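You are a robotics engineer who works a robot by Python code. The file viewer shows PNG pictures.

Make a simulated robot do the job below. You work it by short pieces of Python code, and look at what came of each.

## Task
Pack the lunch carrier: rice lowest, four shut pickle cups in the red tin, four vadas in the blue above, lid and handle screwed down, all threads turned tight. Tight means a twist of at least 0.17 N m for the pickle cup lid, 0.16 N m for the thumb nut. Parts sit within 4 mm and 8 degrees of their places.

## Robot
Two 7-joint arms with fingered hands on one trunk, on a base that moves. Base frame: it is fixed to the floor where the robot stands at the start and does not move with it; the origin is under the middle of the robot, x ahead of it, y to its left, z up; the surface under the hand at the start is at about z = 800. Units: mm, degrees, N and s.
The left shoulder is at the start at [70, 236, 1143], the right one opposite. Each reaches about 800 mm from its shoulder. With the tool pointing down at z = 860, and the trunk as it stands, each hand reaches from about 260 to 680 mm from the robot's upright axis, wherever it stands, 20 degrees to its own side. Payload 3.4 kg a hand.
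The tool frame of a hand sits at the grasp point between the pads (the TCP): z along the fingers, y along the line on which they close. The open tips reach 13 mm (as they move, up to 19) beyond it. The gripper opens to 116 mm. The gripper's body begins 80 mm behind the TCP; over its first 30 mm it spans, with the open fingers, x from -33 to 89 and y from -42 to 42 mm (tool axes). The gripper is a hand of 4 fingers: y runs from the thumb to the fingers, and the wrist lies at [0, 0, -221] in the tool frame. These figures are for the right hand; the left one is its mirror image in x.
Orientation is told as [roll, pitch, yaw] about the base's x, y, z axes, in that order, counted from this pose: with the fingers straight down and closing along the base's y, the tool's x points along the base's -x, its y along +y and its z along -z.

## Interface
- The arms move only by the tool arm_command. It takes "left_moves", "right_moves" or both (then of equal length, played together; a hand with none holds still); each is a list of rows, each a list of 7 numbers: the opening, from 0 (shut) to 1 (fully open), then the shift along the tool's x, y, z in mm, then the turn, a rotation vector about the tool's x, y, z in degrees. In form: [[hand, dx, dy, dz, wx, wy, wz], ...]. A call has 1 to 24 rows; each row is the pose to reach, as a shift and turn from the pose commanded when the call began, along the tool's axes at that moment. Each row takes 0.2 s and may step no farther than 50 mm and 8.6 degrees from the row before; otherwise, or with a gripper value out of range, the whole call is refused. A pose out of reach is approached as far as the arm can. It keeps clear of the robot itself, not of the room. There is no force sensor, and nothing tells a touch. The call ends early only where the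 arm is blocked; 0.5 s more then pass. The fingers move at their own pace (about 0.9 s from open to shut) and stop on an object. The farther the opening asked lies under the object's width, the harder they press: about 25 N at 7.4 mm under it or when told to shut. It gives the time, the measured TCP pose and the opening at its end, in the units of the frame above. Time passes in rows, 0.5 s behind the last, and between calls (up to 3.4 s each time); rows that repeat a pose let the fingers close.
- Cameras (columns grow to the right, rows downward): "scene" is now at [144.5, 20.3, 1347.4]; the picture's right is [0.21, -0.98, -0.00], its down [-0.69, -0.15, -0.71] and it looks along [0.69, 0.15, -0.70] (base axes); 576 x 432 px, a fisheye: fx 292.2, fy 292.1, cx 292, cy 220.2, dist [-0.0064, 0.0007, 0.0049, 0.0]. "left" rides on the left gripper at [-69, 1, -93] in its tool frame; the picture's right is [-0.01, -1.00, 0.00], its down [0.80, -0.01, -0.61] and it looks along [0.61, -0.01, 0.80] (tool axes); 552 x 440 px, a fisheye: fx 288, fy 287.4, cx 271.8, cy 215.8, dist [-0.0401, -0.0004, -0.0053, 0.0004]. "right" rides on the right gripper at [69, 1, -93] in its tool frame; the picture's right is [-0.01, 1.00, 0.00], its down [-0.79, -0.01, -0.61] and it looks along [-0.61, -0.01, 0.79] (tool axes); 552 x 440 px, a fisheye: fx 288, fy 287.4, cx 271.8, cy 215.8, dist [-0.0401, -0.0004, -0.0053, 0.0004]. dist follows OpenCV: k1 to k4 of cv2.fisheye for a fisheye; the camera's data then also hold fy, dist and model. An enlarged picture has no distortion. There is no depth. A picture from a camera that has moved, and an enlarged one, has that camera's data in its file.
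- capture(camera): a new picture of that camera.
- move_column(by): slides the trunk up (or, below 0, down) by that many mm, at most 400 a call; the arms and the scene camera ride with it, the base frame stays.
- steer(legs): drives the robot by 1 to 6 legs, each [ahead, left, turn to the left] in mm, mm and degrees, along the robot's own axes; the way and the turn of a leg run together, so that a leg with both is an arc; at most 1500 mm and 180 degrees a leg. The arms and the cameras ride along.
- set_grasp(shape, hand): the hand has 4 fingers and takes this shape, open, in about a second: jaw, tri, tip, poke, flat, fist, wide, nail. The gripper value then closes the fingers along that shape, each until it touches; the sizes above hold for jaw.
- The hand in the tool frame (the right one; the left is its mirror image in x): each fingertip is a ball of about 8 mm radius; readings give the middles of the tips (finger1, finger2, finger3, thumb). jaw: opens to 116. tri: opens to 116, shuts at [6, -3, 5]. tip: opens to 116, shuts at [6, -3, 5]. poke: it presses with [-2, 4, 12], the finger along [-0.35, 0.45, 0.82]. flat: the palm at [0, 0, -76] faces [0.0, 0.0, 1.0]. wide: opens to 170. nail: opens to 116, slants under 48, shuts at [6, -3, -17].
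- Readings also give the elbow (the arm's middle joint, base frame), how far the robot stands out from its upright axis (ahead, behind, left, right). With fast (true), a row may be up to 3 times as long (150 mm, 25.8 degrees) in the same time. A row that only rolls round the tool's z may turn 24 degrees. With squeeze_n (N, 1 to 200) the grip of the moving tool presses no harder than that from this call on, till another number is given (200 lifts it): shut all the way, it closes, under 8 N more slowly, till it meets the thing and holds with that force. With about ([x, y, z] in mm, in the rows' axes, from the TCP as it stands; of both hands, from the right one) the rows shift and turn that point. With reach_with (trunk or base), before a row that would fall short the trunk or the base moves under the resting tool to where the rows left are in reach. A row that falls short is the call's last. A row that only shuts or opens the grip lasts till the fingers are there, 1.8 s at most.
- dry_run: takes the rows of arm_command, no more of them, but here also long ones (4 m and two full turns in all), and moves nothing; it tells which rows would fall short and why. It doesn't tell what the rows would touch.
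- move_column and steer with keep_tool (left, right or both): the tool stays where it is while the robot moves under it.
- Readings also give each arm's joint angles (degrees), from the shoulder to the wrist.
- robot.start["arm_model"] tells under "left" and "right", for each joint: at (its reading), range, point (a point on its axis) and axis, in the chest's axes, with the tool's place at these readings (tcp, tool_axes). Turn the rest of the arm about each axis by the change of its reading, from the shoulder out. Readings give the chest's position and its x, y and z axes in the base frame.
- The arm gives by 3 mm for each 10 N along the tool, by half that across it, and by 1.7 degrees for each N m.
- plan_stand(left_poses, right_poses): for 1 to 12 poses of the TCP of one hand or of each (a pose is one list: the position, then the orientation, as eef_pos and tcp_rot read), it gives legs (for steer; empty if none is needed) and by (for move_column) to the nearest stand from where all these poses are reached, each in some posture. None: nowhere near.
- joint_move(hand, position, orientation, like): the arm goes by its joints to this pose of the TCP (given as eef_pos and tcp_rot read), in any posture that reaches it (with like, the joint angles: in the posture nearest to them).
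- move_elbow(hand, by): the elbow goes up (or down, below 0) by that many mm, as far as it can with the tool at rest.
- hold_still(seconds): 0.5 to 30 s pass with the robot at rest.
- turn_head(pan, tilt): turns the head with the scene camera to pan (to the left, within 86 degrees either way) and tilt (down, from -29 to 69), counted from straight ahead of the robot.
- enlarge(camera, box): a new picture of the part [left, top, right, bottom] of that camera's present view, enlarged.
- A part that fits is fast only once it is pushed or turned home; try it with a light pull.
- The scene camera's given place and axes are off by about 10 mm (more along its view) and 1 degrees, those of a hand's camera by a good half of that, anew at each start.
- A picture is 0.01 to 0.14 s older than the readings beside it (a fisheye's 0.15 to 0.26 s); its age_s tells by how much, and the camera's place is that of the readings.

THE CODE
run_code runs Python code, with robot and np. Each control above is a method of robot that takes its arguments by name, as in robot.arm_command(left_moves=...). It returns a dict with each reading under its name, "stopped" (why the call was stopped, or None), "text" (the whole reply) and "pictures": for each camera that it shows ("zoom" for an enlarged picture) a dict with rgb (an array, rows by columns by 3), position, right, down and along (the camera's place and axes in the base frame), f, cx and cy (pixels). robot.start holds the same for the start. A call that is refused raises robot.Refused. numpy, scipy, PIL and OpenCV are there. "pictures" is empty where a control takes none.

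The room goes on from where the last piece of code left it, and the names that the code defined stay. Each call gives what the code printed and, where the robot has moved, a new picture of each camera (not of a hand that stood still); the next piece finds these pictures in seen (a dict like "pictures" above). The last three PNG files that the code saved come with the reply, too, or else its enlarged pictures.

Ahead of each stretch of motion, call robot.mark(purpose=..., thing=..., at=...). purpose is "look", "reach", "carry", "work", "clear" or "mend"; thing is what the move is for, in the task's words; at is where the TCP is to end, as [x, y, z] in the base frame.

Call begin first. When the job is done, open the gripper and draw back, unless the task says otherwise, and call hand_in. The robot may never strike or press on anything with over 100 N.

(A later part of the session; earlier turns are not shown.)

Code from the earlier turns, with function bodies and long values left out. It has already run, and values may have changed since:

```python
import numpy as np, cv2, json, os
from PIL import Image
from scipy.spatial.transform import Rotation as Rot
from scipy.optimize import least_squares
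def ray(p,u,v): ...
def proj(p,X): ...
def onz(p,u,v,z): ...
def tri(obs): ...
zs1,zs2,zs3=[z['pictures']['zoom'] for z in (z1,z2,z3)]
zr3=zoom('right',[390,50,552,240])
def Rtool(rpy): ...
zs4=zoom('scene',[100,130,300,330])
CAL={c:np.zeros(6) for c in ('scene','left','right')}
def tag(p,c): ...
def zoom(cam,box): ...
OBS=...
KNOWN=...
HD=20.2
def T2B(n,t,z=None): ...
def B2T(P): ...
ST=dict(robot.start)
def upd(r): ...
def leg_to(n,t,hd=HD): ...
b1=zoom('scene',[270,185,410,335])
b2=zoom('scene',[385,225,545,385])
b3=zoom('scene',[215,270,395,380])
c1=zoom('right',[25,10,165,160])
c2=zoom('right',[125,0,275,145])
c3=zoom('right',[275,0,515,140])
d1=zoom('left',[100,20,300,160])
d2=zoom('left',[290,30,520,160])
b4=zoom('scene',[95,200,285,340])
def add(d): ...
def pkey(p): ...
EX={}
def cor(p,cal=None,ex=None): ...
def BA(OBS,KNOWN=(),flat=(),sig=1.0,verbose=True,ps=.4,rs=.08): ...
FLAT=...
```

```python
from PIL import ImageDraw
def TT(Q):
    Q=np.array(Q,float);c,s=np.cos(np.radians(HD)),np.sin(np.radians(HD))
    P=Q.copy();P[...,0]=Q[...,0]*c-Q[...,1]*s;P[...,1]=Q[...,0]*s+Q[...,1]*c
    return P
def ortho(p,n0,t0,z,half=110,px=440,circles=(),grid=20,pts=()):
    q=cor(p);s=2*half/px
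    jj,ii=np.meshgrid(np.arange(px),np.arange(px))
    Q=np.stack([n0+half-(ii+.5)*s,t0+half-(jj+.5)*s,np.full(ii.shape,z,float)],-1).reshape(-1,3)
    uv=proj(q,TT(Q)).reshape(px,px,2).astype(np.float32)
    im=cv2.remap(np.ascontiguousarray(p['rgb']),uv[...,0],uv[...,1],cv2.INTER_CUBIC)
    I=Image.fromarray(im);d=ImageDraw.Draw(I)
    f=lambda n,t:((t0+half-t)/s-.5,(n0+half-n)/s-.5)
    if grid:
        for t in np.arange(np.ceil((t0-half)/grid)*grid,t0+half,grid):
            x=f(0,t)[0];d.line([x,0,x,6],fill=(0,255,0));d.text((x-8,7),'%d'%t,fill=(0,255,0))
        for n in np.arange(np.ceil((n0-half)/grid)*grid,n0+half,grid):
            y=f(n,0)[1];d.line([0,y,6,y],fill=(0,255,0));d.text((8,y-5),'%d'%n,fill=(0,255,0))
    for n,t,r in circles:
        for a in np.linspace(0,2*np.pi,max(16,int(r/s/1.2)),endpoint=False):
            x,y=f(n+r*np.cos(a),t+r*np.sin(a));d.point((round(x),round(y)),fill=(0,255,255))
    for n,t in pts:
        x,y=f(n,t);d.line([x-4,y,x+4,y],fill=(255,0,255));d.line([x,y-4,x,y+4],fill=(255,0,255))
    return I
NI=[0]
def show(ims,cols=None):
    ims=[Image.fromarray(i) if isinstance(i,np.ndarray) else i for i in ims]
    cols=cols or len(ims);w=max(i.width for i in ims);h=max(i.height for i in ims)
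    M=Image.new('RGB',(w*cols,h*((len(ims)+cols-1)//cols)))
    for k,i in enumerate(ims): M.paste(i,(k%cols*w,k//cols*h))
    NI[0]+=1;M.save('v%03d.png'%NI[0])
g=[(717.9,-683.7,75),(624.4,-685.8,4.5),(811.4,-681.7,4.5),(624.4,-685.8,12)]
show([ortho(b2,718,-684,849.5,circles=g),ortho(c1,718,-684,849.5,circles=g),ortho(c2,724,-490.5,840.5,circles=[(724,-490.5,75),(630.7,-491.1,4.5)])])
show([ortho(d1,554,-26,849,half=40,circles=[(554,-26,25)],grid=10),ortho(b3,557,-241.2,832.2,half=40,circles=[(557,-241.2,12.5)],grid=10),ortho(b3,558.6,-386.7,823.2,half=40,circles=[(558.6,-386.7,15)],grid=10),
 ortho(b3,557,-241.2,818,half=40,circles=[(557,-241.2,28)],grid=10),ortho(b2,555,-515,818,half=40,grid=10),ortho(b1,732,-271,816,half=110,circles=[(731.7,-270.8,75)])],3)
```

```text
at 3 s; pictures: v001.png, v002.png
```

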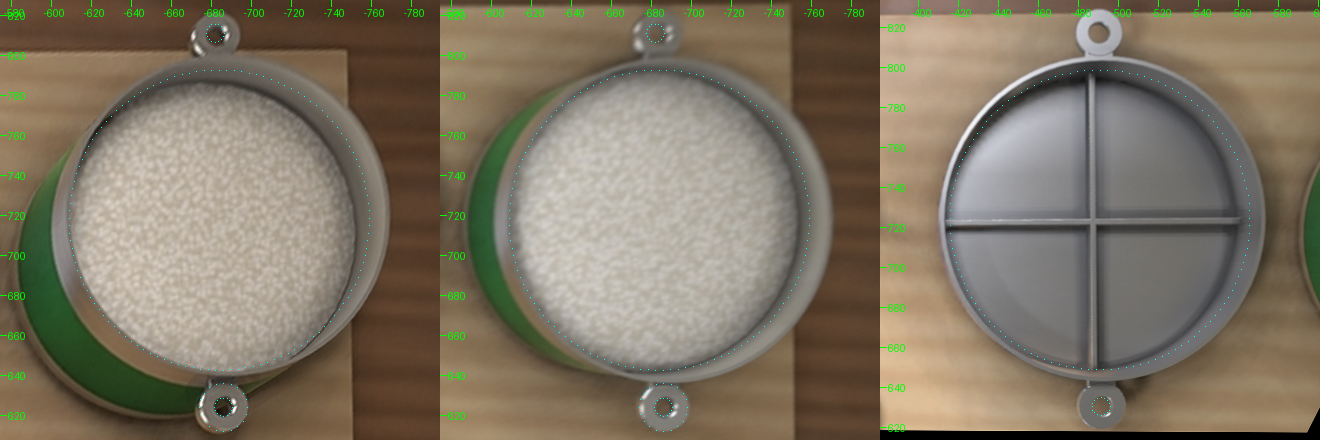

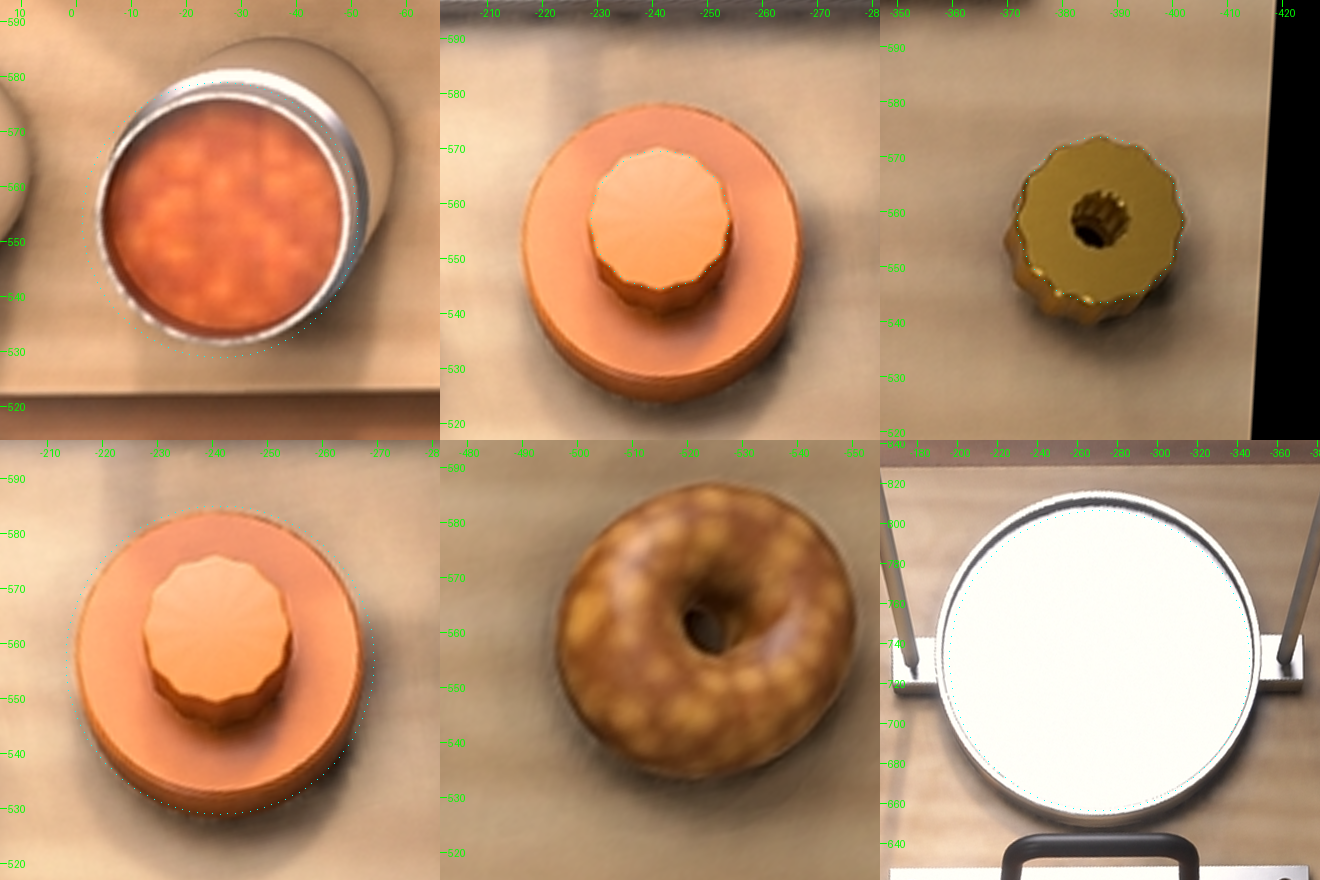

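```python
robot.mark(purpose='reach',thing='rice tin',at=[float(a) for a in T2B(718,-684,830)])
r=upd(robot.set_grasp(shape='wide',hand='right'))
print(ST['right_fingertips'],ST['right_width'],ST['right_eef_pos'],ST['right_tcp_rot'])
e1=zoom('scene',[365,70,505,200])
e2=zoom('scene',[468,250,540,332])
e3=zoom('scene',[195,225,280,295])
```

```text
[[18.9, 94.9, -12.4], [-19.1, 93.3, -12.9], [-18.2, -94.5, -13.3], [18.5, -93.6, -12.7]] 170.2 [855.0, -112.8, 1102.0] [-0.1, 0.1, 19.9]
at 4 s; pictures: scene, right, 025_zoom.png, 026_zoom.png, 027_zoom.png
```

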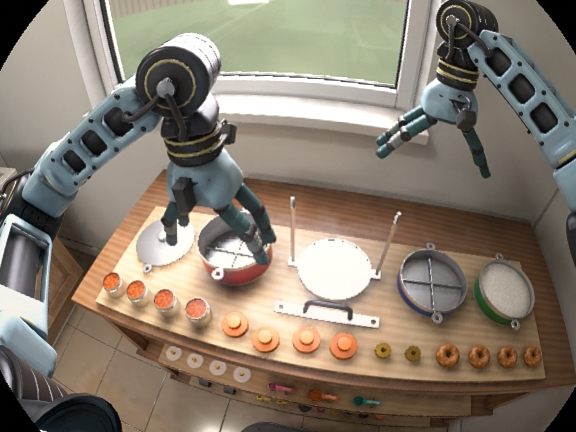

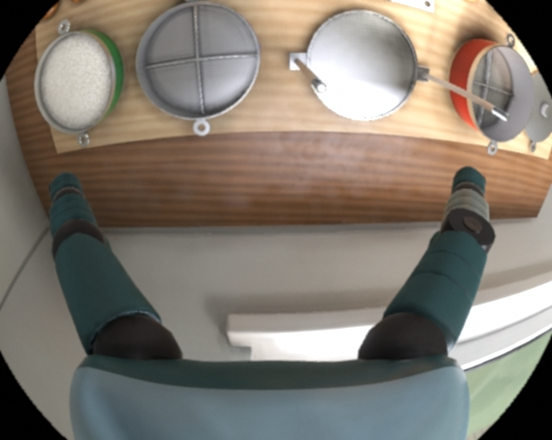

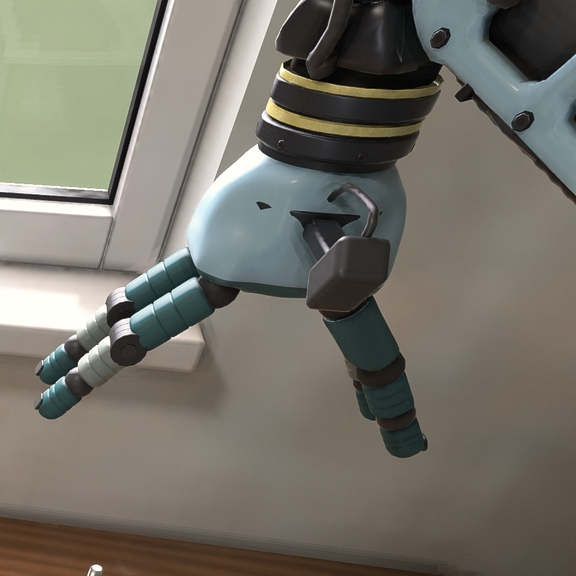

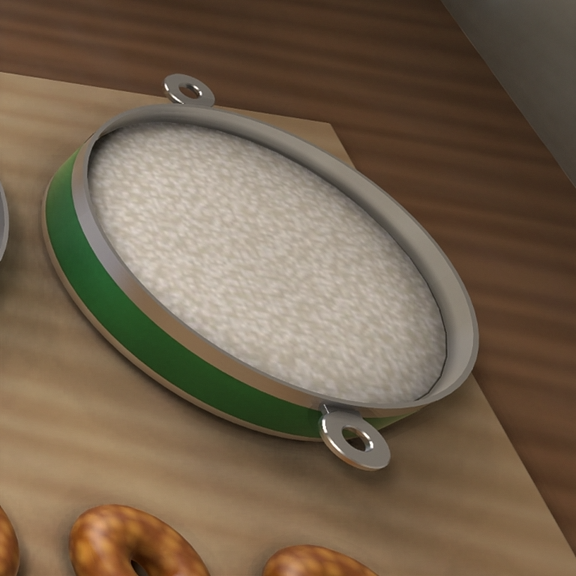

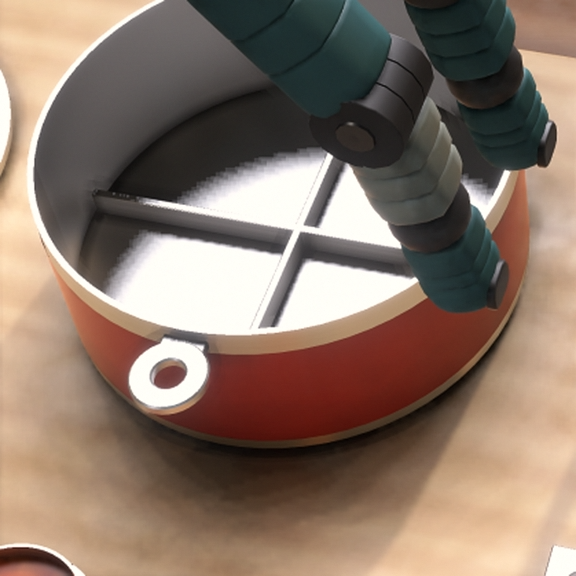

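```python
def pose(h): return np.array(ST[h+'_eef_pos']),Rtool(ST[h+'_tcp_rot'])
def ontool(p,u,v,P,R,x):
    q=cor(p);o=R.T@(q['position']-P);d=R.T@ray(q,u,v);return (o+d*(x-o[0])/d[0]).round(1)
P,R=pose('right')
print('wide')
for u,v in [(222,295),(127,345),(78,384),(52,404),(340,315),(380,367),(397,417),(404,441)]: print(ontool(e1,u,v,P,R,19))
print('jaw')
P0,R0=np.array(robot.start['right_eef_pos']),Rtool(robot.start['right_tcp_rot'])
for u,v in [(155,80),(85,130),(55,170),(42,197),(280,158),(272,205),(264,224)]: print(ontool(zs3,u,v,P0,R0,19))
ims=[]
for z,rr in((853,80.5),(838,78),(808,79)):
    ims.append(ortho(e2,718,-684,z,half=100,circles=[(717.9,-683.7,rr)]))
for z,rr in((853,80.5),(838,78),(808,79)):
    ims.append(ortho(c1,718,-684,z,half=100,circles=[(717.9,-683.7,rr)]))
show(ims,3)
```

```text
wide
[ 19.   26.6 -75.3]
[ 19.   61.3 -45.6]
[ 19.   79.5 -20.8]
[19.  90.  -6.9]
[ 19.  -27.  -70.9]
[ 19.  -55.6 -47.5]
[ 19.  -75.9 -22.1]
[ 19.  -85.8  -9.1]
jaw
[ 19.   27.  -77.1]
[ 19.   53.7 -44.5]
[ 19.   63.  -16.6]
[19.  65.7  3.5]
[ 19.  -53.3 -39.9]
[ 19.  -63.4  -9.7]
[ 19.  -65.4   3.8]
at 4 s; pictures: v003.png
```

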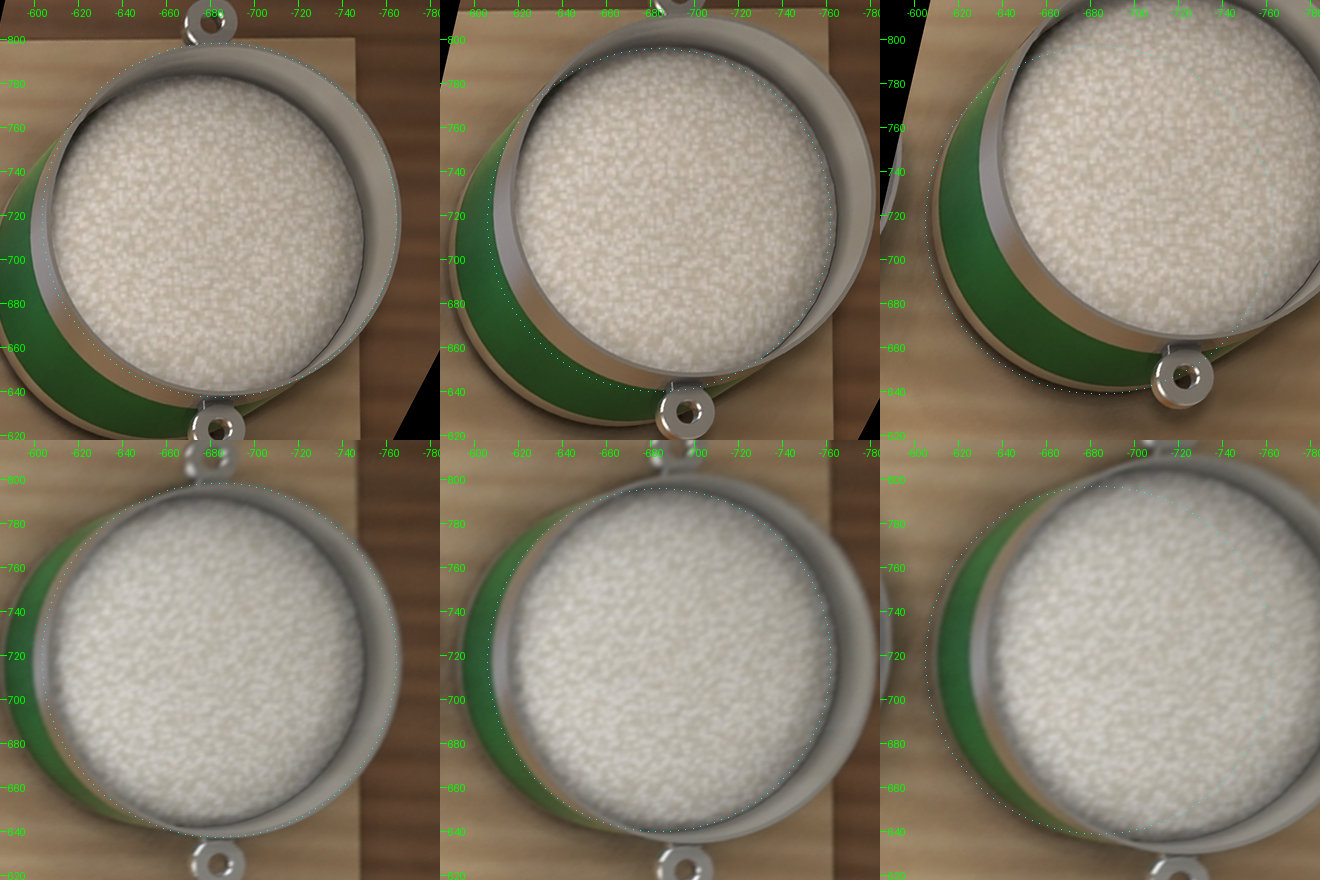

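```python
from scipy.spatial.transform import Slerp
RZ=lambda a:Rot.from_euler('z',a,degrees=True).as_matrix()
RT=RZ(HD)
D0=np.diag([-1,1,-1.])
def down(yaw): return RZ(yaw)@D0          # table frame orientation
def meas(h):
    return B2T(np.array(ST[h+'_eef_pos'])),RT.T@Rtool(ST[h+'_tcp_rot'])
def rpy(R): return Rot.from_matrix(R@D0).as_euler('xyz',degrees=True)
CMD={};GRIP={'left':1.0,'right':1.0}
def sync(h): CMD[h]=meas(h)
sync('left');sync('right')
def plan(h,wps,smooth=.4,start=None,g0=None):
    """wps: (pos,R,grip,speed mm/s[,deg/s[,min time]]); returns list of (pos,R,grip) at 0.2 s"""
    P,R=start or CMD[h];g=GRIP[h] if g0 is None else g0
    ts=[0];Ps=[np.array(P,float)];Rs=[R];gs=[g]
    for w in wps:
        p=Ps[-1] if w[0] is None else np.array(w[0],float);r=Rs[-1] if w[1] is None else w[1];gg=gs[-1] if w[2] is None else w[2]
        v=w[3] if len(w)>3 else 200;om=w[4] if len(w)>4 else 41;tm=w[5] if len(w)>5 else .02
        a=np.degrees(Rot.from_matrix(Rs[-1].T@r).magnitude())
        ts.append(ts[-1]+max(np.linalg.norm(p-Ps[-1])/v,a/om,tm));Ps.append(p);Rs.append(r);gs.append(gg)
    n=int(np.ceil((ts[-1]+smooth)/.2-1e-6));k=(n*.2-smooth)/ts[-1];ts=np.array(ts)*k
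    sl=Slerp(ts,Rot.from_matrix(np.array(Rs)));Ps=np.array(Ps);out=[]
    for i in range(1,n+1):
        tt=np.clip(i*.2-np.linspace(0,smooth,21),0,ts[-1])
        p=np.array([np.interp(tt,ts,Ps[:,j]).mean() for j in range(3)])
        out.append((p,sl(tt).mean().as_matrix(),float(np.interp(tt,ts,gs).mean())))
    return out
def torows(h,path,base=None):
    P,R=base or CMD[h]
    return [[float(np.clip(g,0,1))]+[float(a) for a in R.T@(p-P)]+[float(a) for a in np.degrees(Rot.from_matrix(R.T@r).as_rotvec())] for p,r,g in path]
def rep(hs=('left','right')):
    for h in hs:
        P,R=meas(h);Pc,Rc=CMD[h]
        print(h,'at',P.round(1),rpy(R).round(1),'err',(P-Pc).round(1),np.degrees(Rot.from_matrix(R@Rc.T).as_rotvec()).round(2),'w',ST[h+'_width'],'j',np.round(ST[h+'_joint angles']).astype(int).tolist())
LAST={}
def run(left=None,right=None,quiet=False,**kw):
    paths={h:list(p) for h,p in(('left',left),('right',right)) if p}
    n=max(len(p) for p in paths.values())
    for p in paths.values(): p+= [p[-1]]*(n-len(p))
    for i in range(0,n,24):
        a={h+'_moves':torows(h,p[i:i+24]) for h,p in paths.items()}
        r=upd(robot.arm_command(**a,**kw));LAST['r']=r
        for h,p in paths.items():
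            q=p[i:i+24][-1];CMD[h]=(q[0],q[1]);GRIP[h]=q[2]
        if r['stopped'] or 'short' in r['text']:
            print(r['text']);rep(paths);raise RuntimeError('stopped')
    if not quiet: rep(paths)
    return r
def dry(left=None,right=None):
    paths={h:list(p) for h,p in(('left',left),('right',right)) if p}
    n=max(len(p) for p in paths.values())
    for p in paths.values(): p+= [p[-1]]*(n-len(p))
    idx=sorted(set(np.linspace(0,n-1,min(n,24)).round().astype(int)))
    r=robot.dry_run(**{h+'_moves':torows(h,[p[i] for i in idx]) for h,p in paths.items()})
    print(n,'rows;',r['text']);return r
def mark(purpose,thing,P): robot.mark(purpose=purpose,thing=thing,at=[round(float(a),1) for a in TT(np.array(P,float))])
rep()
G=np.array([718,-684.3]);C=np.array([732.6,-270.3])
p=plan('right',[([*G,905],down(45),.6),([*G,853],None,None),([*G,1060],None,None),([*C,1060],down(135),None),([*C,860],None,None)])
r=dry(right=p);print(r.keys())
```

```text
left at [ 583.3 -108.9 1050.5] [ 0.   0.2 -0.2] err [0. 0. 0.] [0. 0. 0.] w 115.9 j [84, 48, -58, 121, -78, 115, -16]
right at [ 763.5 -401.1 1102. ] [-0.1  0.1 -0.3] err [0. 0. 0.] [0. 0. 0.] w 170.2 j [100, 17, -69, 60, -94, 115, 134]
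34 rows; every row is in reach
right fingertips at the last pose, as now bent (base frame): [[758.0, -94.0, 873.0], [723.0, -78.0, 873.0], [802.0, 93.0, 873.0], [837.0, 77.0, 873.0]]
dict_keys(['stopped', 'text', 'every row is in reach', 'right fingertips at the last pose, as now bent (base frame)', 'pictures'])
at 4 s; pictures: scene
```

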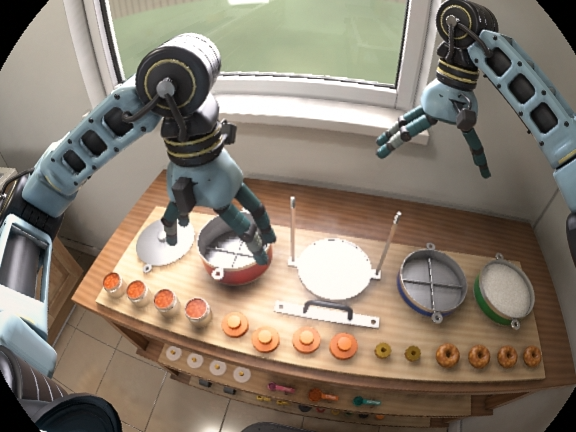

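```python
mark('reach','rice tin',[*G,853])
run(right=plan('right',[([G[0],G[1]+15,935],down(44),.62,220),([*G,890],down(46),.62,150)]))
print(ST['right_fingertips'],ST['right_elbow'],ST['chest position'])
f1=tag(robot.capture(camera='right')['pictures']['right'],'right')
f2=zoom('scene',[455,235,555,335])
```

```text
right at [ 718.8 -683.6  890. ] [ 0.   0.  46.2] err [0.8 0.7 0. ] [0.  0.  0.2] w 106.4 j [85, 65, -89, 83, -92, 86, 62]
[[18.3, 60.6, 4.3], [-18.4, 60.9, 5.3], [-18.8, -61.0, 5.0], [19.6, -60.9, 4.3]] [650.4, -560.5, 1131.8] [294.0, -188.7, 1142.7]
at 6 s; pictures: scene, right, 033_zoom.png
```

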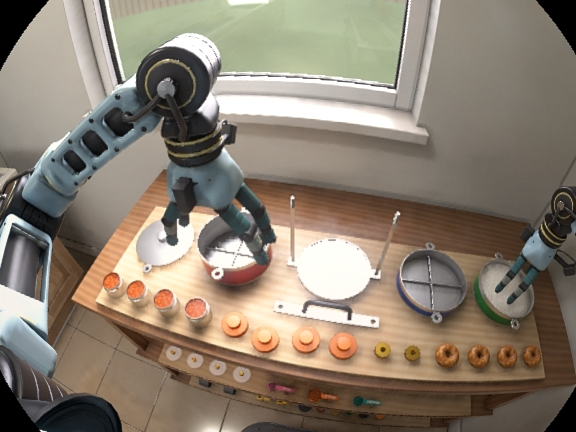

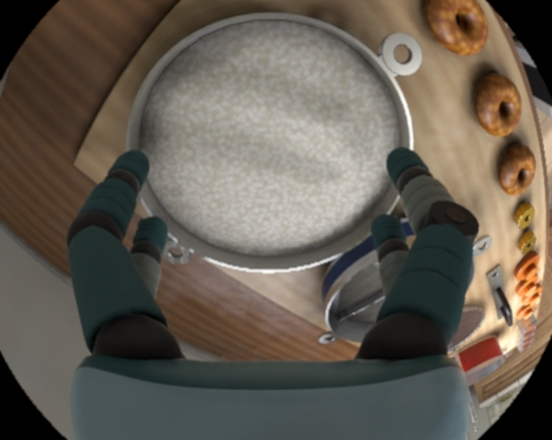

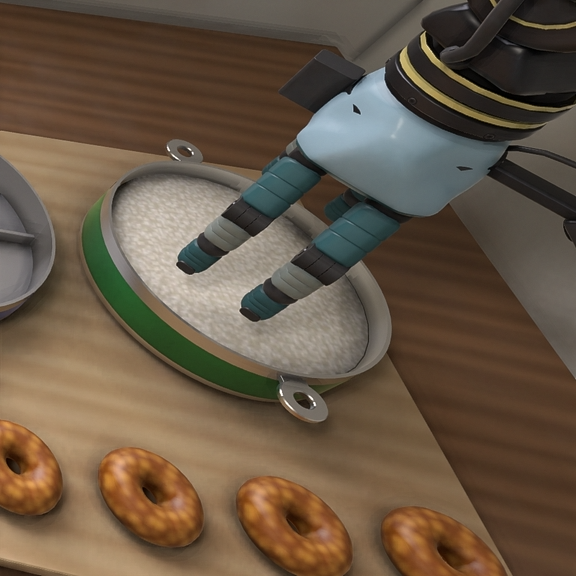

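```python
f3=zoom('right',[370,25,440,95])
f4=zoom('right',[145,220,205,280])
f5=zoom('right',[440,180,552,330])
```

```text
at 6 s; pictures: 035_zoom.png, 036_zoom.png, 037_zoom.png
```

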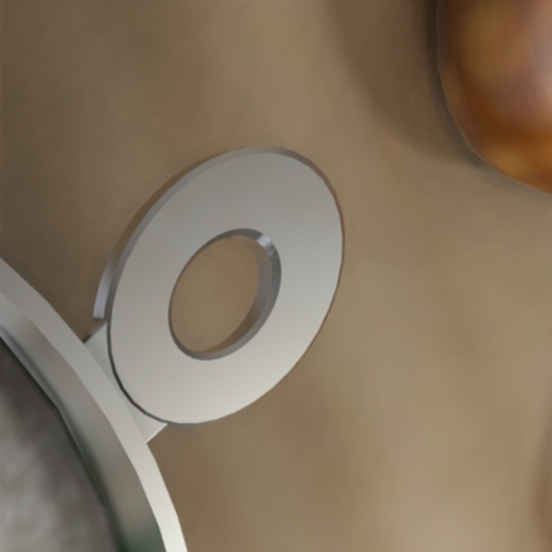

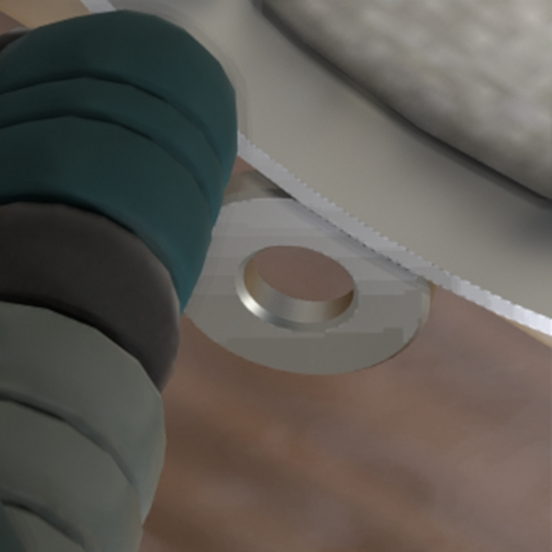

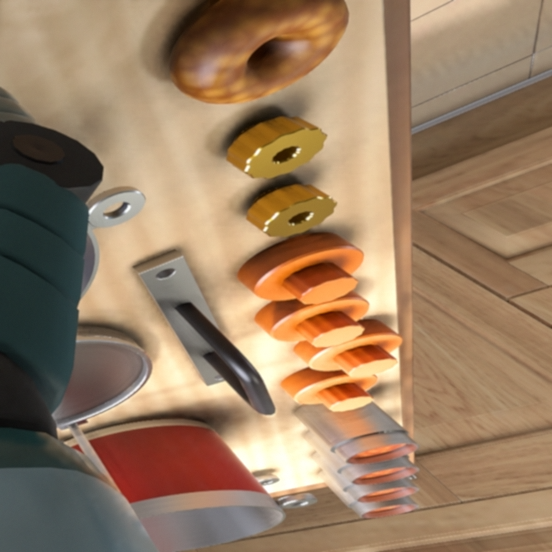

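```python
add(dict(green_e1=[(f3,225,294),(e2,355,437),(f2,303,400)],green_e2=[(f4,297,288),(e2,190,89),(f2,184,149)],nut2=[(f5,287,154)],nut1=[(f5,301,217)],
  blue_e1=[(f5,117,208)],handleR=[(f5,166,273)],lid4=[(f5,329,290)],blue_e2=[(f1,326.5,339)]))
X=BA(OBS,KNOWN,flat=FLAT)
g=(B2T(X['green_e1'])+B2T(X['green_e2']))/2;print(g)
ims=[]
for p in (f1,e2):
  for z,rr in((852,79),(855,79),(838,77.3)):
    ims.append(ortho(p,718,-684,z,half=90,circles=[(g[0],g[1],rr)]))
show(ims,3)
```

```text
scene [ 2.49 -1.54 10.44 -1.37 -0.64 -0.18]
left [1.24 0.51 8.01 0.07 0.15 0.07]
right [ 1.25  2.55 -5.51  0.01  0.67  0.19]
left [-0.21  0.12 -0.23  0.02 -0.12 -0.04]
left [ 0.23 -0.11  0.26 -0.02  0.14  0.04]
right [-0.03 -0.05  0.21  0.03  0.02  0.06]
right [ 0.06  0.09 -0.06 -0.01 -0.05 -0.01]
right [-0.02 -0.01 -0.17 -0.02  0.05 -0.04]
scene [ 0.19 -0.1   0.    0.04  0.03 -0.02]
scene [ 0.    0.01  0.06 -0.   -0.01  0.01]
scene [-0.06  0.03  0.   -0.02 -0.04  0.  ]
scene [-0.12  0.05 -0.06 -0.02  0.01  0.  ]
handleL [ 616.6 -177.2  816. ] [0.2, 0.7, 0.1, 0.3, 1.1, 1.2, 0.7]
handleR [ 618.1 -363.1  816. ] [0.7, 0.5, 0.9, 0.2, 0.5, 1.0, 0.1, 1.1, 0.4]
rodLfoot [ 730.7 -176.8  816.9] [1.1, 0.7, 0.6, 0.6, 0.8]
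rodRfoot [ 732.6 -363.4  816.9] [1.1, 2.0, 1.4, 0.6, 1.5]
rodRtip [ 733.4 -362.1 1003.3] [1.5, 1.5, 0.6, 1.2, 0.2]
lid1 [ 556.3 -100.6  832.5] [0.3, 1.3, 1.7, 2.1, 0.6, 3.2]
lid2 [ 541.3 -166.3  832.8] [0.9, 0.6, 0.3, 0.8, 2.0, 0.8]
lid3 [ 557.1 -240.5  832.5] [0.4, 0.3, 0.7, 0.6, 1.4]
lid4 [ 557.8 -310.5  832.4] [1.1, 1.7, 0.7, 0.2, 1.6, 1.0]
nut1 [ 558.6 -385.7  824.6] [0.4, 0.4, 2.0, 0.7, 0.2, 0.8, 0.4]
nut2 [ 558.9 -445.5  824.5] [1.4, 0.6, 0.4, 1.4, 1.3, 0.6]
blue_e1 [ 630.6 -490.   841.3] [0.3, 1.0, 0.4, 0.5, 0.3, 2.2, 0.2]
blue_e2 [ 817.4 -489.   841.3] [0.6, 1.2, 0.7, 1.0, 0.9, 2.3]
blue_c [ 724.3 -490.2  824.3] [0.5, 0.9, 0.5, 0.2, 0.5, 0.4]
red_e1 [627.2 -50.8 875. ] [1.4, 1.0, 1.6, 1.5, 0.2, 1.1]
lid_e1 [626.5 150.2 817.9] [1.0, 1.2, 1.9, 1.1, 0.3]
cup1 [552.9 199.3 849.8] [0.3, 0.5, 0.6, 0.8]
cup2 [553.7 124.4 849.6] [1.1, 1.7, 0.8, 0.6, 1.5]
cup3 [554.7  48.6 849.7] [0.7, 3.0, 0.6, 0.5, 1.0]
boardFL [504.2 248.3 808.9] [0.4, 2.1, 4.5, 0.6]
rodLtip [ 731.9 -176.7 1003.2] [0.3, 0.2, 0.4, 0.8]
green_e1 [ 624.1 -683.4  850.7] [0.7, 1.0, 0.6, 0.1, 0.4, 0.8]
green_e2 [ 810.8 -680.5  850.5] [0.8, 0.7, 2.7, 1.2, 0.2, 0.6, 1.2]
red_e2 [813.5 -49.3 875. ] [0.9, 0.6, 0.6]
lid_e2 [810.1 150.2 818. ] [0.8, 1.2]
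lid_knob [719.2 152.  830.5] [0.3, 0.4]
cup4 [554.1 -25.6 849.9] [1.5, 4.1, 2.3]
boardFR [ 511.6 -790.3  808.8] [0.9, 0.1, 2.1]
boardBR [ 840.8 -787.9  808.9] [0.5, 0.7]
boardBL [832.5 250.9 808.9] [0.4, 0.6]
[ 717.43487024 -681.91714641  850.58236401]
at 6 s; pictures: v004.png
```

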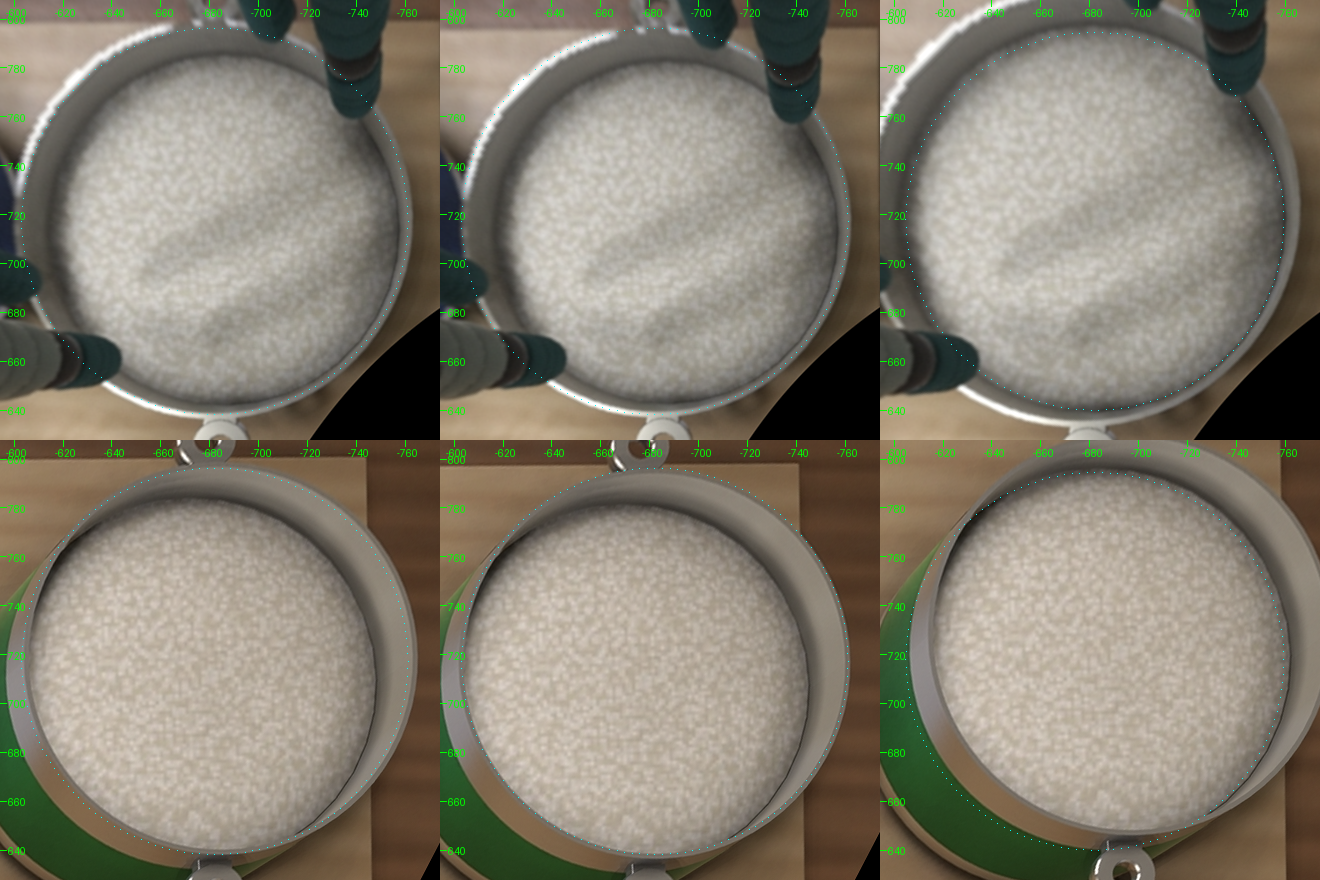

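```python
sync('right')
G=np.array([717.5,-682.2])
mark('reach','rice tin',[*G,853.7])
p=plan('right',[([*G,870],down(46),.62,90),([*G,853.7],None,.62,50)])
p+=[(p[-1][0],p[-1][1],g) for g in(.66,.70,.73,.73)]
run(right=p)
print(ST['right_fingertips'])
f6=zoom('scene',[465,245,545,330])
```

```text
right at [ 718.5 -684.3  857.5] [ 0.6 -0.4 46. ] err [ 1.  -2.1  3.8] [0.7  0.15 0.  ] w 117.3 j [81, 64, -90, 81, -92, 82, 61]
[[19.0, 64.3, 6.1], [-19.3, 64.2, 6.7], [-19.4, -66.5, 1.8], [19.3, -67.5, 2.5]]
at 14 s; pictures: scene, right, 039_zoom.png
```

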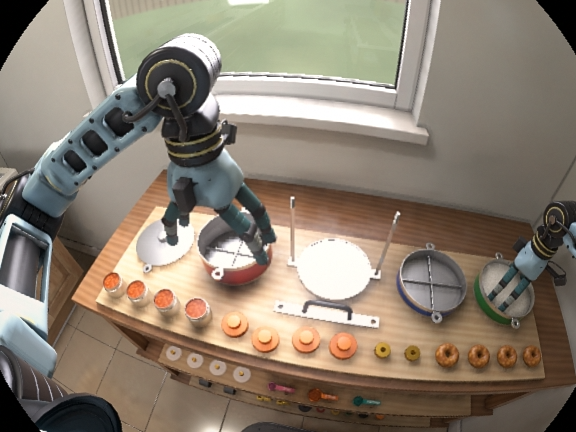

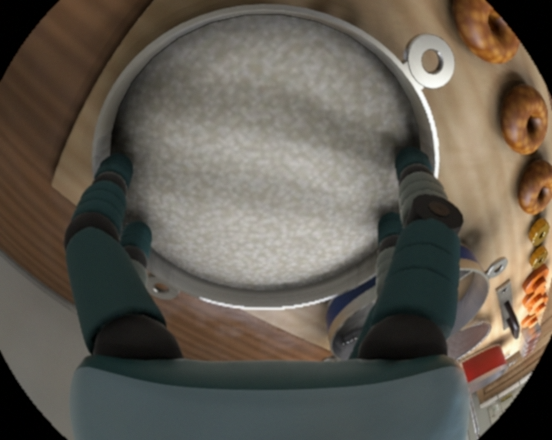

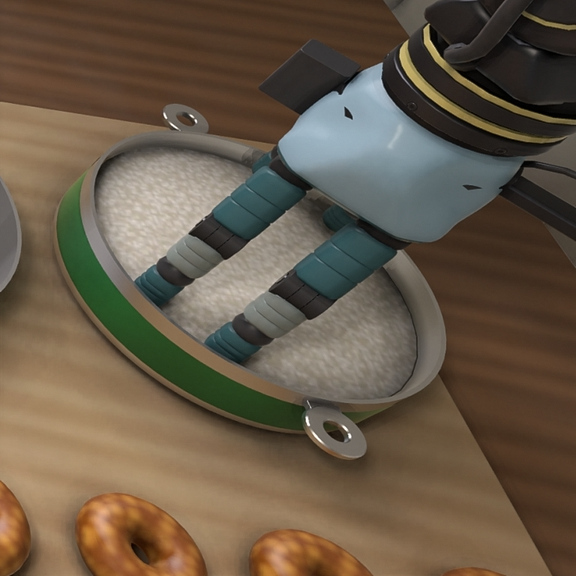

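```python
g1=zoom('right',[75,125,165,215])
g2=zoom('right',[370,120,460,210])
g3=zoom('right',[105,205,195,305])
print(tri([(cor(f6),336,431),(cor(tag(seen['right'],'right')),430,62)]))
print(B2T(onz(cor(f6),336,431,850.6)),B2T(onz(cor(f6),185,118,850.6)))
```

```text
(array([ 823.2, -426.9,  851.4]), array([0.1, 0.1]))
[ 625.49571814 -685.62731976  850.6       ] [ 811.88784337 -681.84495824  850.6       ]
at 15 s; pictures: 041_zoom.png, 042_zoom.png, 043_zoom.png
```

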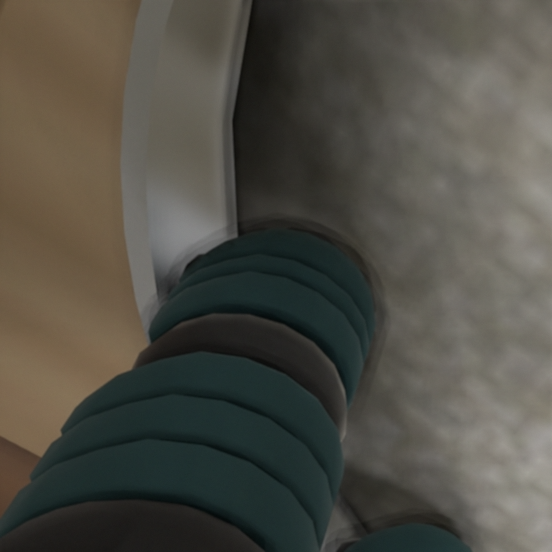

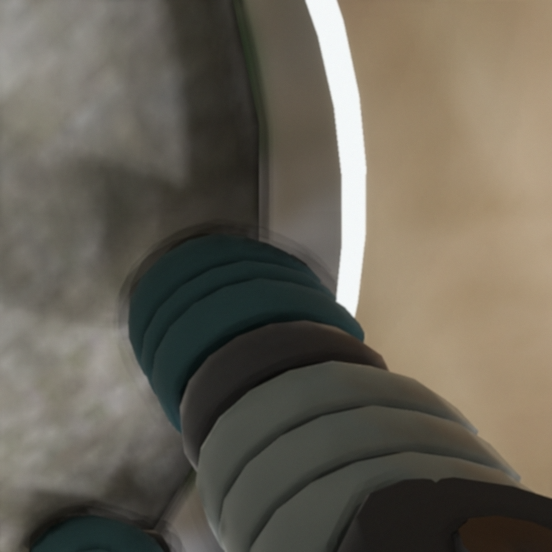

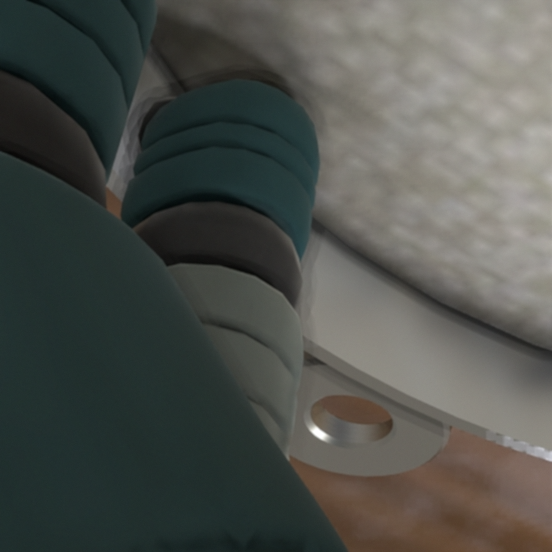

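```python
def tipsW(h):
    P,R=meas(h);return (P+np.array(ST[h+'_fingertips'])@R.T).round(1)
print(tipsW('right'))
mark('mend','rice tin',[*G,853.7])
P,R=CMD['right']
run(right=[(P,R,.63)]*2)
print(ST['right_fingertips']);print(tipsW('right'))
```

```text
[[ 659.  -653.2  851.9]
 [ 685.7 -625.7  851.6]
 [ 779.8 -716.5  855.1]
 [ 753.7 -745.   854.2]]
right at [ 718.2 -683.3  855.3] [-0.2  0.  46. ] err [ 0.7 -1.1  1.6] [-0.14 -0.14  0.  ] w 105.2 j [81, 64, -90, 82, -93, 82, 62]
[[19.4, 66.9, 2.0], [-19.3, 66.4, 1.9], [-18.7, -63.0, 2.9], [19.5, -61.5, 5.2]]
[[ 656.6 -650.8  853.1]
 [ 683.9 -623.3  853.2]
 [ 776.5 -713.6  852.6]
 [ 748.9 -740.1  850.3]]
at 16 s; pictures: scene, right
```

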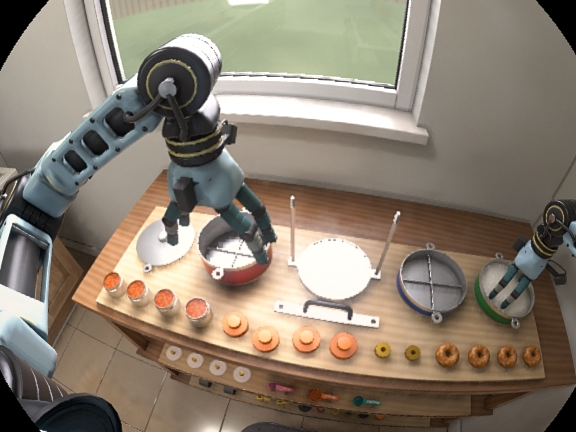

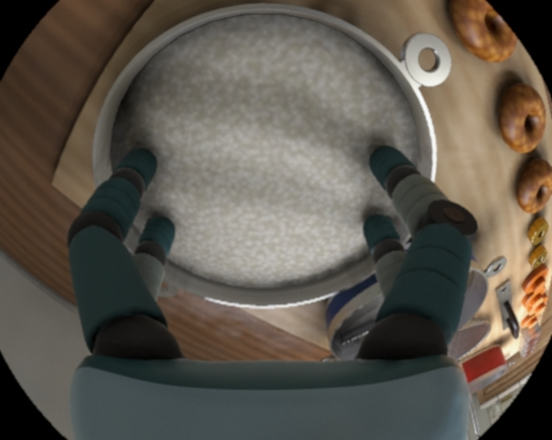

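```python
r=upd(robot.capture(camera='right'));h1=tag(r['pictures']['right'],'right')
print(r['text'])
P,R=pose('right')
print(proj(cor(h1),P+np.array(ST['right_fingertips'])@R.T).round(0))
print(proj(cor(f1),TT([718.8,-683.6,890])+np.array([[18.3, 60.6, 4.3], [-18.4, 60.9, 5.3], [-18.8, -61.0, 5.0], [19.6, -60.9, 4.3]])@(RT@down(46.2)).T).round(0))
h2=zoom('scene',[475,255,540,320])
show([h1['rgb'],f1['rgb'],h2['rgb']])
```

```text
taken
[[419. 167.]
 [398. 234.]
 [144. 234.]
 [128. 166.]]
[[405. 167.]
 [387. 231.]
 [146. 235.]
 [125. 169.]]
at 16 s; pictures: v005.png
```

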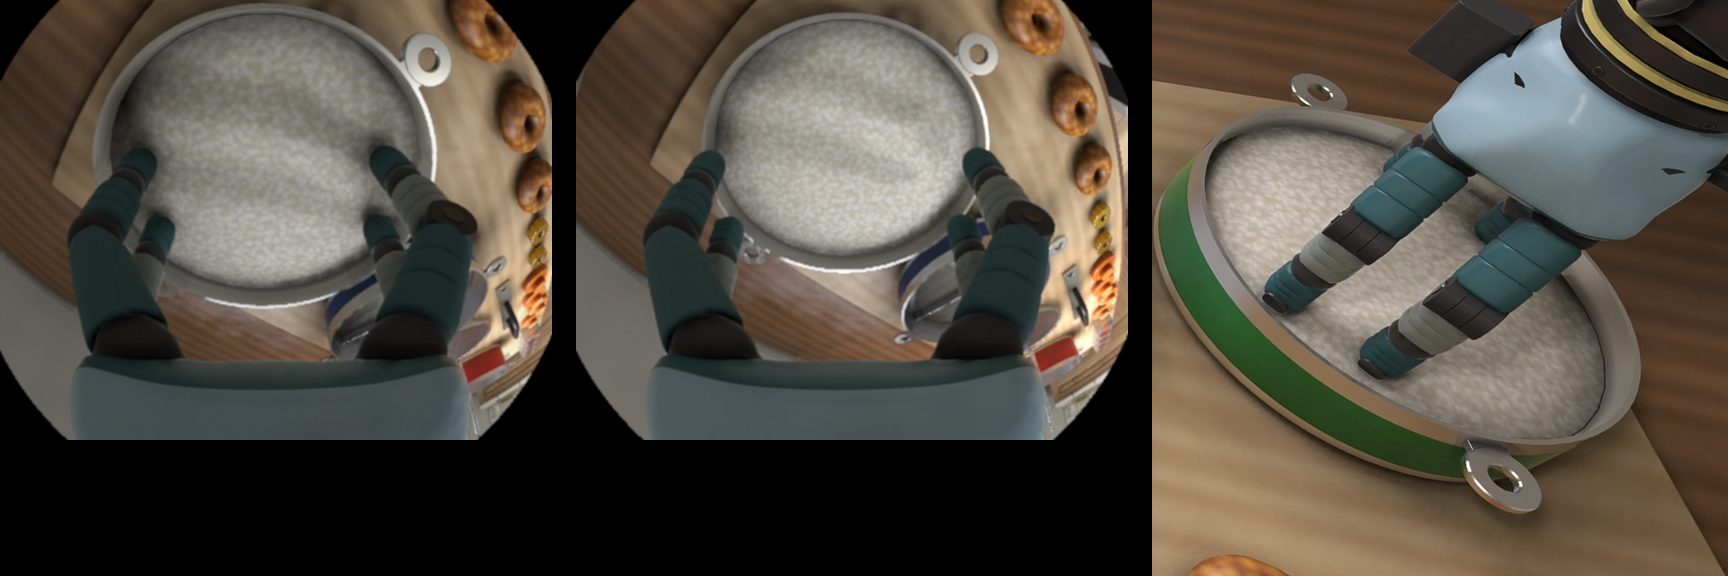

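```python
r=robot.dry_run(right_moves=[[.63,0,0,0,0,0,0]]);print(r['text'])
print(B2T(np.array(r['right fingertips at the last pose, as now bent (base frame)'])).round(1))
r=upd(robot.hold_still(seconds=.5));rep(['right']);print(ST['right_fingertips']);print(tipsW('right'))
```

```text
every row is in reach
right fingertips at the last pose, as now bent (base frame): [[837.0, -382.0, 851.0], [854.0, -348.0, 852.0], [973.0, -401.0, 849.0], [956.0, -435.0, 848.0]]
[[ 653.6 -647.5  851. ]
 [ 681.3 -621.5  852. ]
 [ 774.7 -712.3  849. ]
 [ 747.  -738.3  848. ]]
right at [ 717.4 -682.   854.7] [-0.3 -0.1 46. ] err [-0.1  0.2  1. ] [-0.14 -0.29 -0.  ] w 108.9 j [81, 64, -90, 82, -93, 82, 62]
[[18.7, 65.3, 3.9], [-18.3, 64.5, 4.4], [-19.1, -64.4, 3.1], [18.0, -62.8, 4.2]]
[[ 657.5 -650.1  850.4]
 [ 683.8 -624.   850. ]
 [ 777.  -713.   852. ]
 [ 750.1 -738.6  850.8]]
at 17 s; pictures: scene
```

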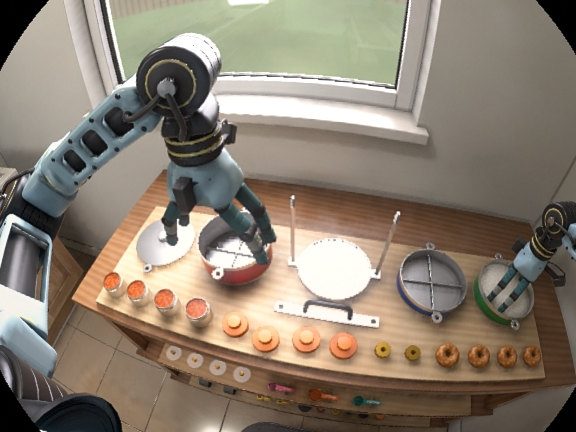

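```python
h3=zoom('right',[355,130,425,200]);h4=zoom('right',[345,195,415,265]);h5=zoom('scene',[482,283,512,313])
show([h3['rgb'],h4['rgb'],h5['rgb']])
```

```text
at 17 s; pictures: v006.png
```

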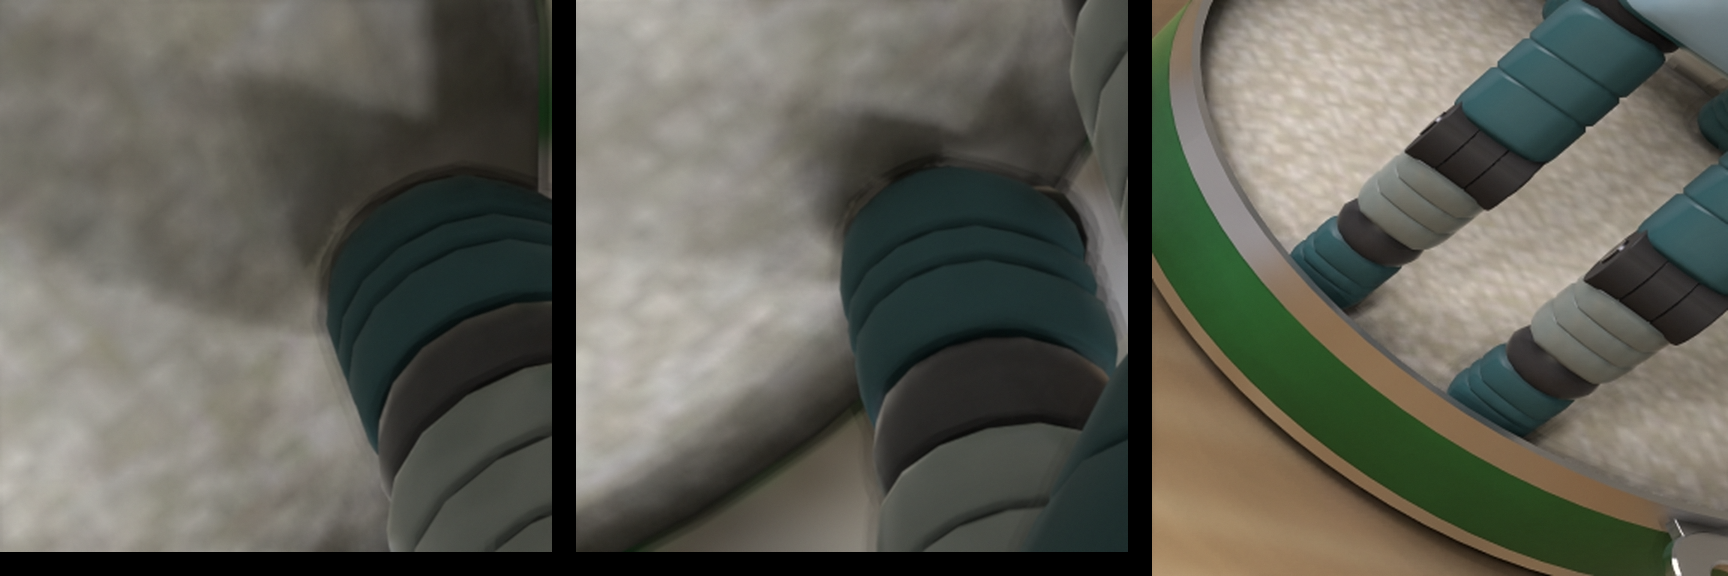

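```python
def gray(I): 
    a=np.asarray(I).astype(np.float32).mean(2);return cv2.GaussianBlur(a,(0,0),1.2)-cv2.GaussianBlur(a,(0,0),6)
for (n0,t0) in ((718,-683),(750,-700),(690,-710),(730,-650)):
    sc=[]
    zs=np.arange(834,849,.5)
    for z in zs:
        a=gray(ortho(f1,n0,t0,z,half=20,px=120,grid=0));b=gray(ortho(e2,n0,t0,z,half=20,px=120,grid=0))
        m=cv2.matchTemplate(a,b[5:-5,5:-5],cv2.TM_CCOEFF_NORMED);sc.append((m[5,5],m.max()))
    sc=np.array(sc);print(n0,t0,zs[sc[:,0].argmax()],sc[:,0].max().round(2),zs[sc[:,1].argmax()],sc[:,1].max().round(2))
for i in range(3):
    r=upd(robot.hold_still(seconds=.5));print(ST['right_width'],ST['right_fingertips'],meas('right')[0].round(1))
```

```text
718 -683 844.5 0.91 844.0 0.96
750 -700 844.0 0.9 843.0 0.93
690 -710 844.5 0.91 843.5 0.93
730 -650 844.0 0.89 844.0 0.94
106.2 [[19.4, 63.1, 4.8], [-19.8, 61.8, 2.8], [-19.3, -61.0, 4.0], [18.0, -62.8, 4.2]] [ 717.5 -682.   854.9]
107.8 [[18.8, 61.7, 5.5], [-18.9, 63.0, 5.1], [-19.3, -61.0, 4.0], [17.3, -62.0, 4.7]] [ 717.2 -681.4  856. ]
107.0 [[18.9, 61.2, 4.0], [-18.9, 60.6, 4.8], [-19.3, -61.0, 4.0], [19.0, -61.8, 4.3]] [ 717.3 -681.3  856. ]
at 18 s; pictures: scene
```

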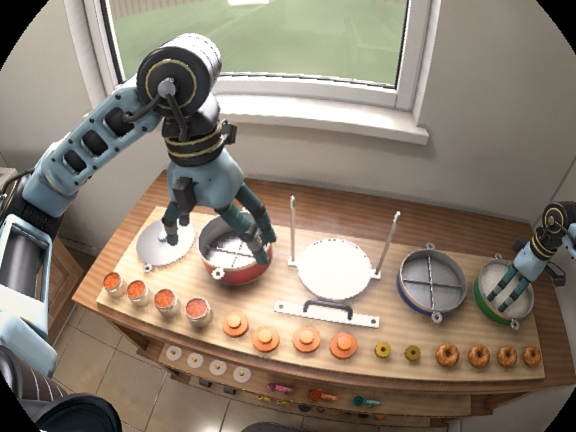

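```python
G=np.array([718.3,-683.0])
mark('reach','rice tin',[*G,856.3])
R=down(46)
p=[(np.array([*G,856.3]),R,g) for g in(.63,.63,.67,.70,.735,.735,.735)]
run(right=p);print(ST['right_fingertips']);print(tipsW('right'))
k0=zoom('right',[395,25,465,95]);k0b=zoom('right',[130,255,190,315]);pk0=pose('right')
mark('carry','rice tin',[*G,869])
run(right=plan('right',[([*G,869],None,None,30)]));print(ST['right_fingertips']);print(tipsW('right'))
k1=zoom('right',[395,25,465,95]);k1b=zoom('right',[130,255,190,315]);pk1=pose('right')
k2=zoom('scene',[465,245,545,330])
show([k0['rgb'],k1['rgb'],k0b['rgb'],k1b['rgb'],k2['rgb']],3)
```

```text
right at [ 717.3 -682.9  858.3] [ 0.4 -0.3 46. ] err [-1.   0.1  2. ] [0.49 0.08 0.  ] w 119.1 j [81, 64, -90, 82, -92, 82, 61]
[[18.9, 63.8, 7.0], [-19.2, 63.5, 7.1], [-19.0, -68.1, 3.6], [19.1, -68.7, 3.2]]
[[ 658.3 -652.1  851.6]
 [ 685.  -624.9  851.7]
 [ 779.5 -716.5  854.3]
 [ 753.5 -744.3  854.5]]
right at [ 718.1 -683.5  865.9] [ 0.2 -0.1 46. ] err [-0.2 -0.5 -3.1] [0.21 0.07 0.  ] w 121.0 j [82, 64, -89, 82, -92, 83, 62]
[[19.1, 63.2, 7.0], [-19.0, 61.5, 7.8], [-18.4, -67.8, 2.9], [18.4, -70.1, 2.1]]
[[ 659.3 -653.3  859.1]
 [ 687.  -627.1  858.3]
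 [ 779.6 -717.3  862.8]
 [ 755.7 -745.4  863.5]]
at 27 s; pictures: scene, right, v007.png
```

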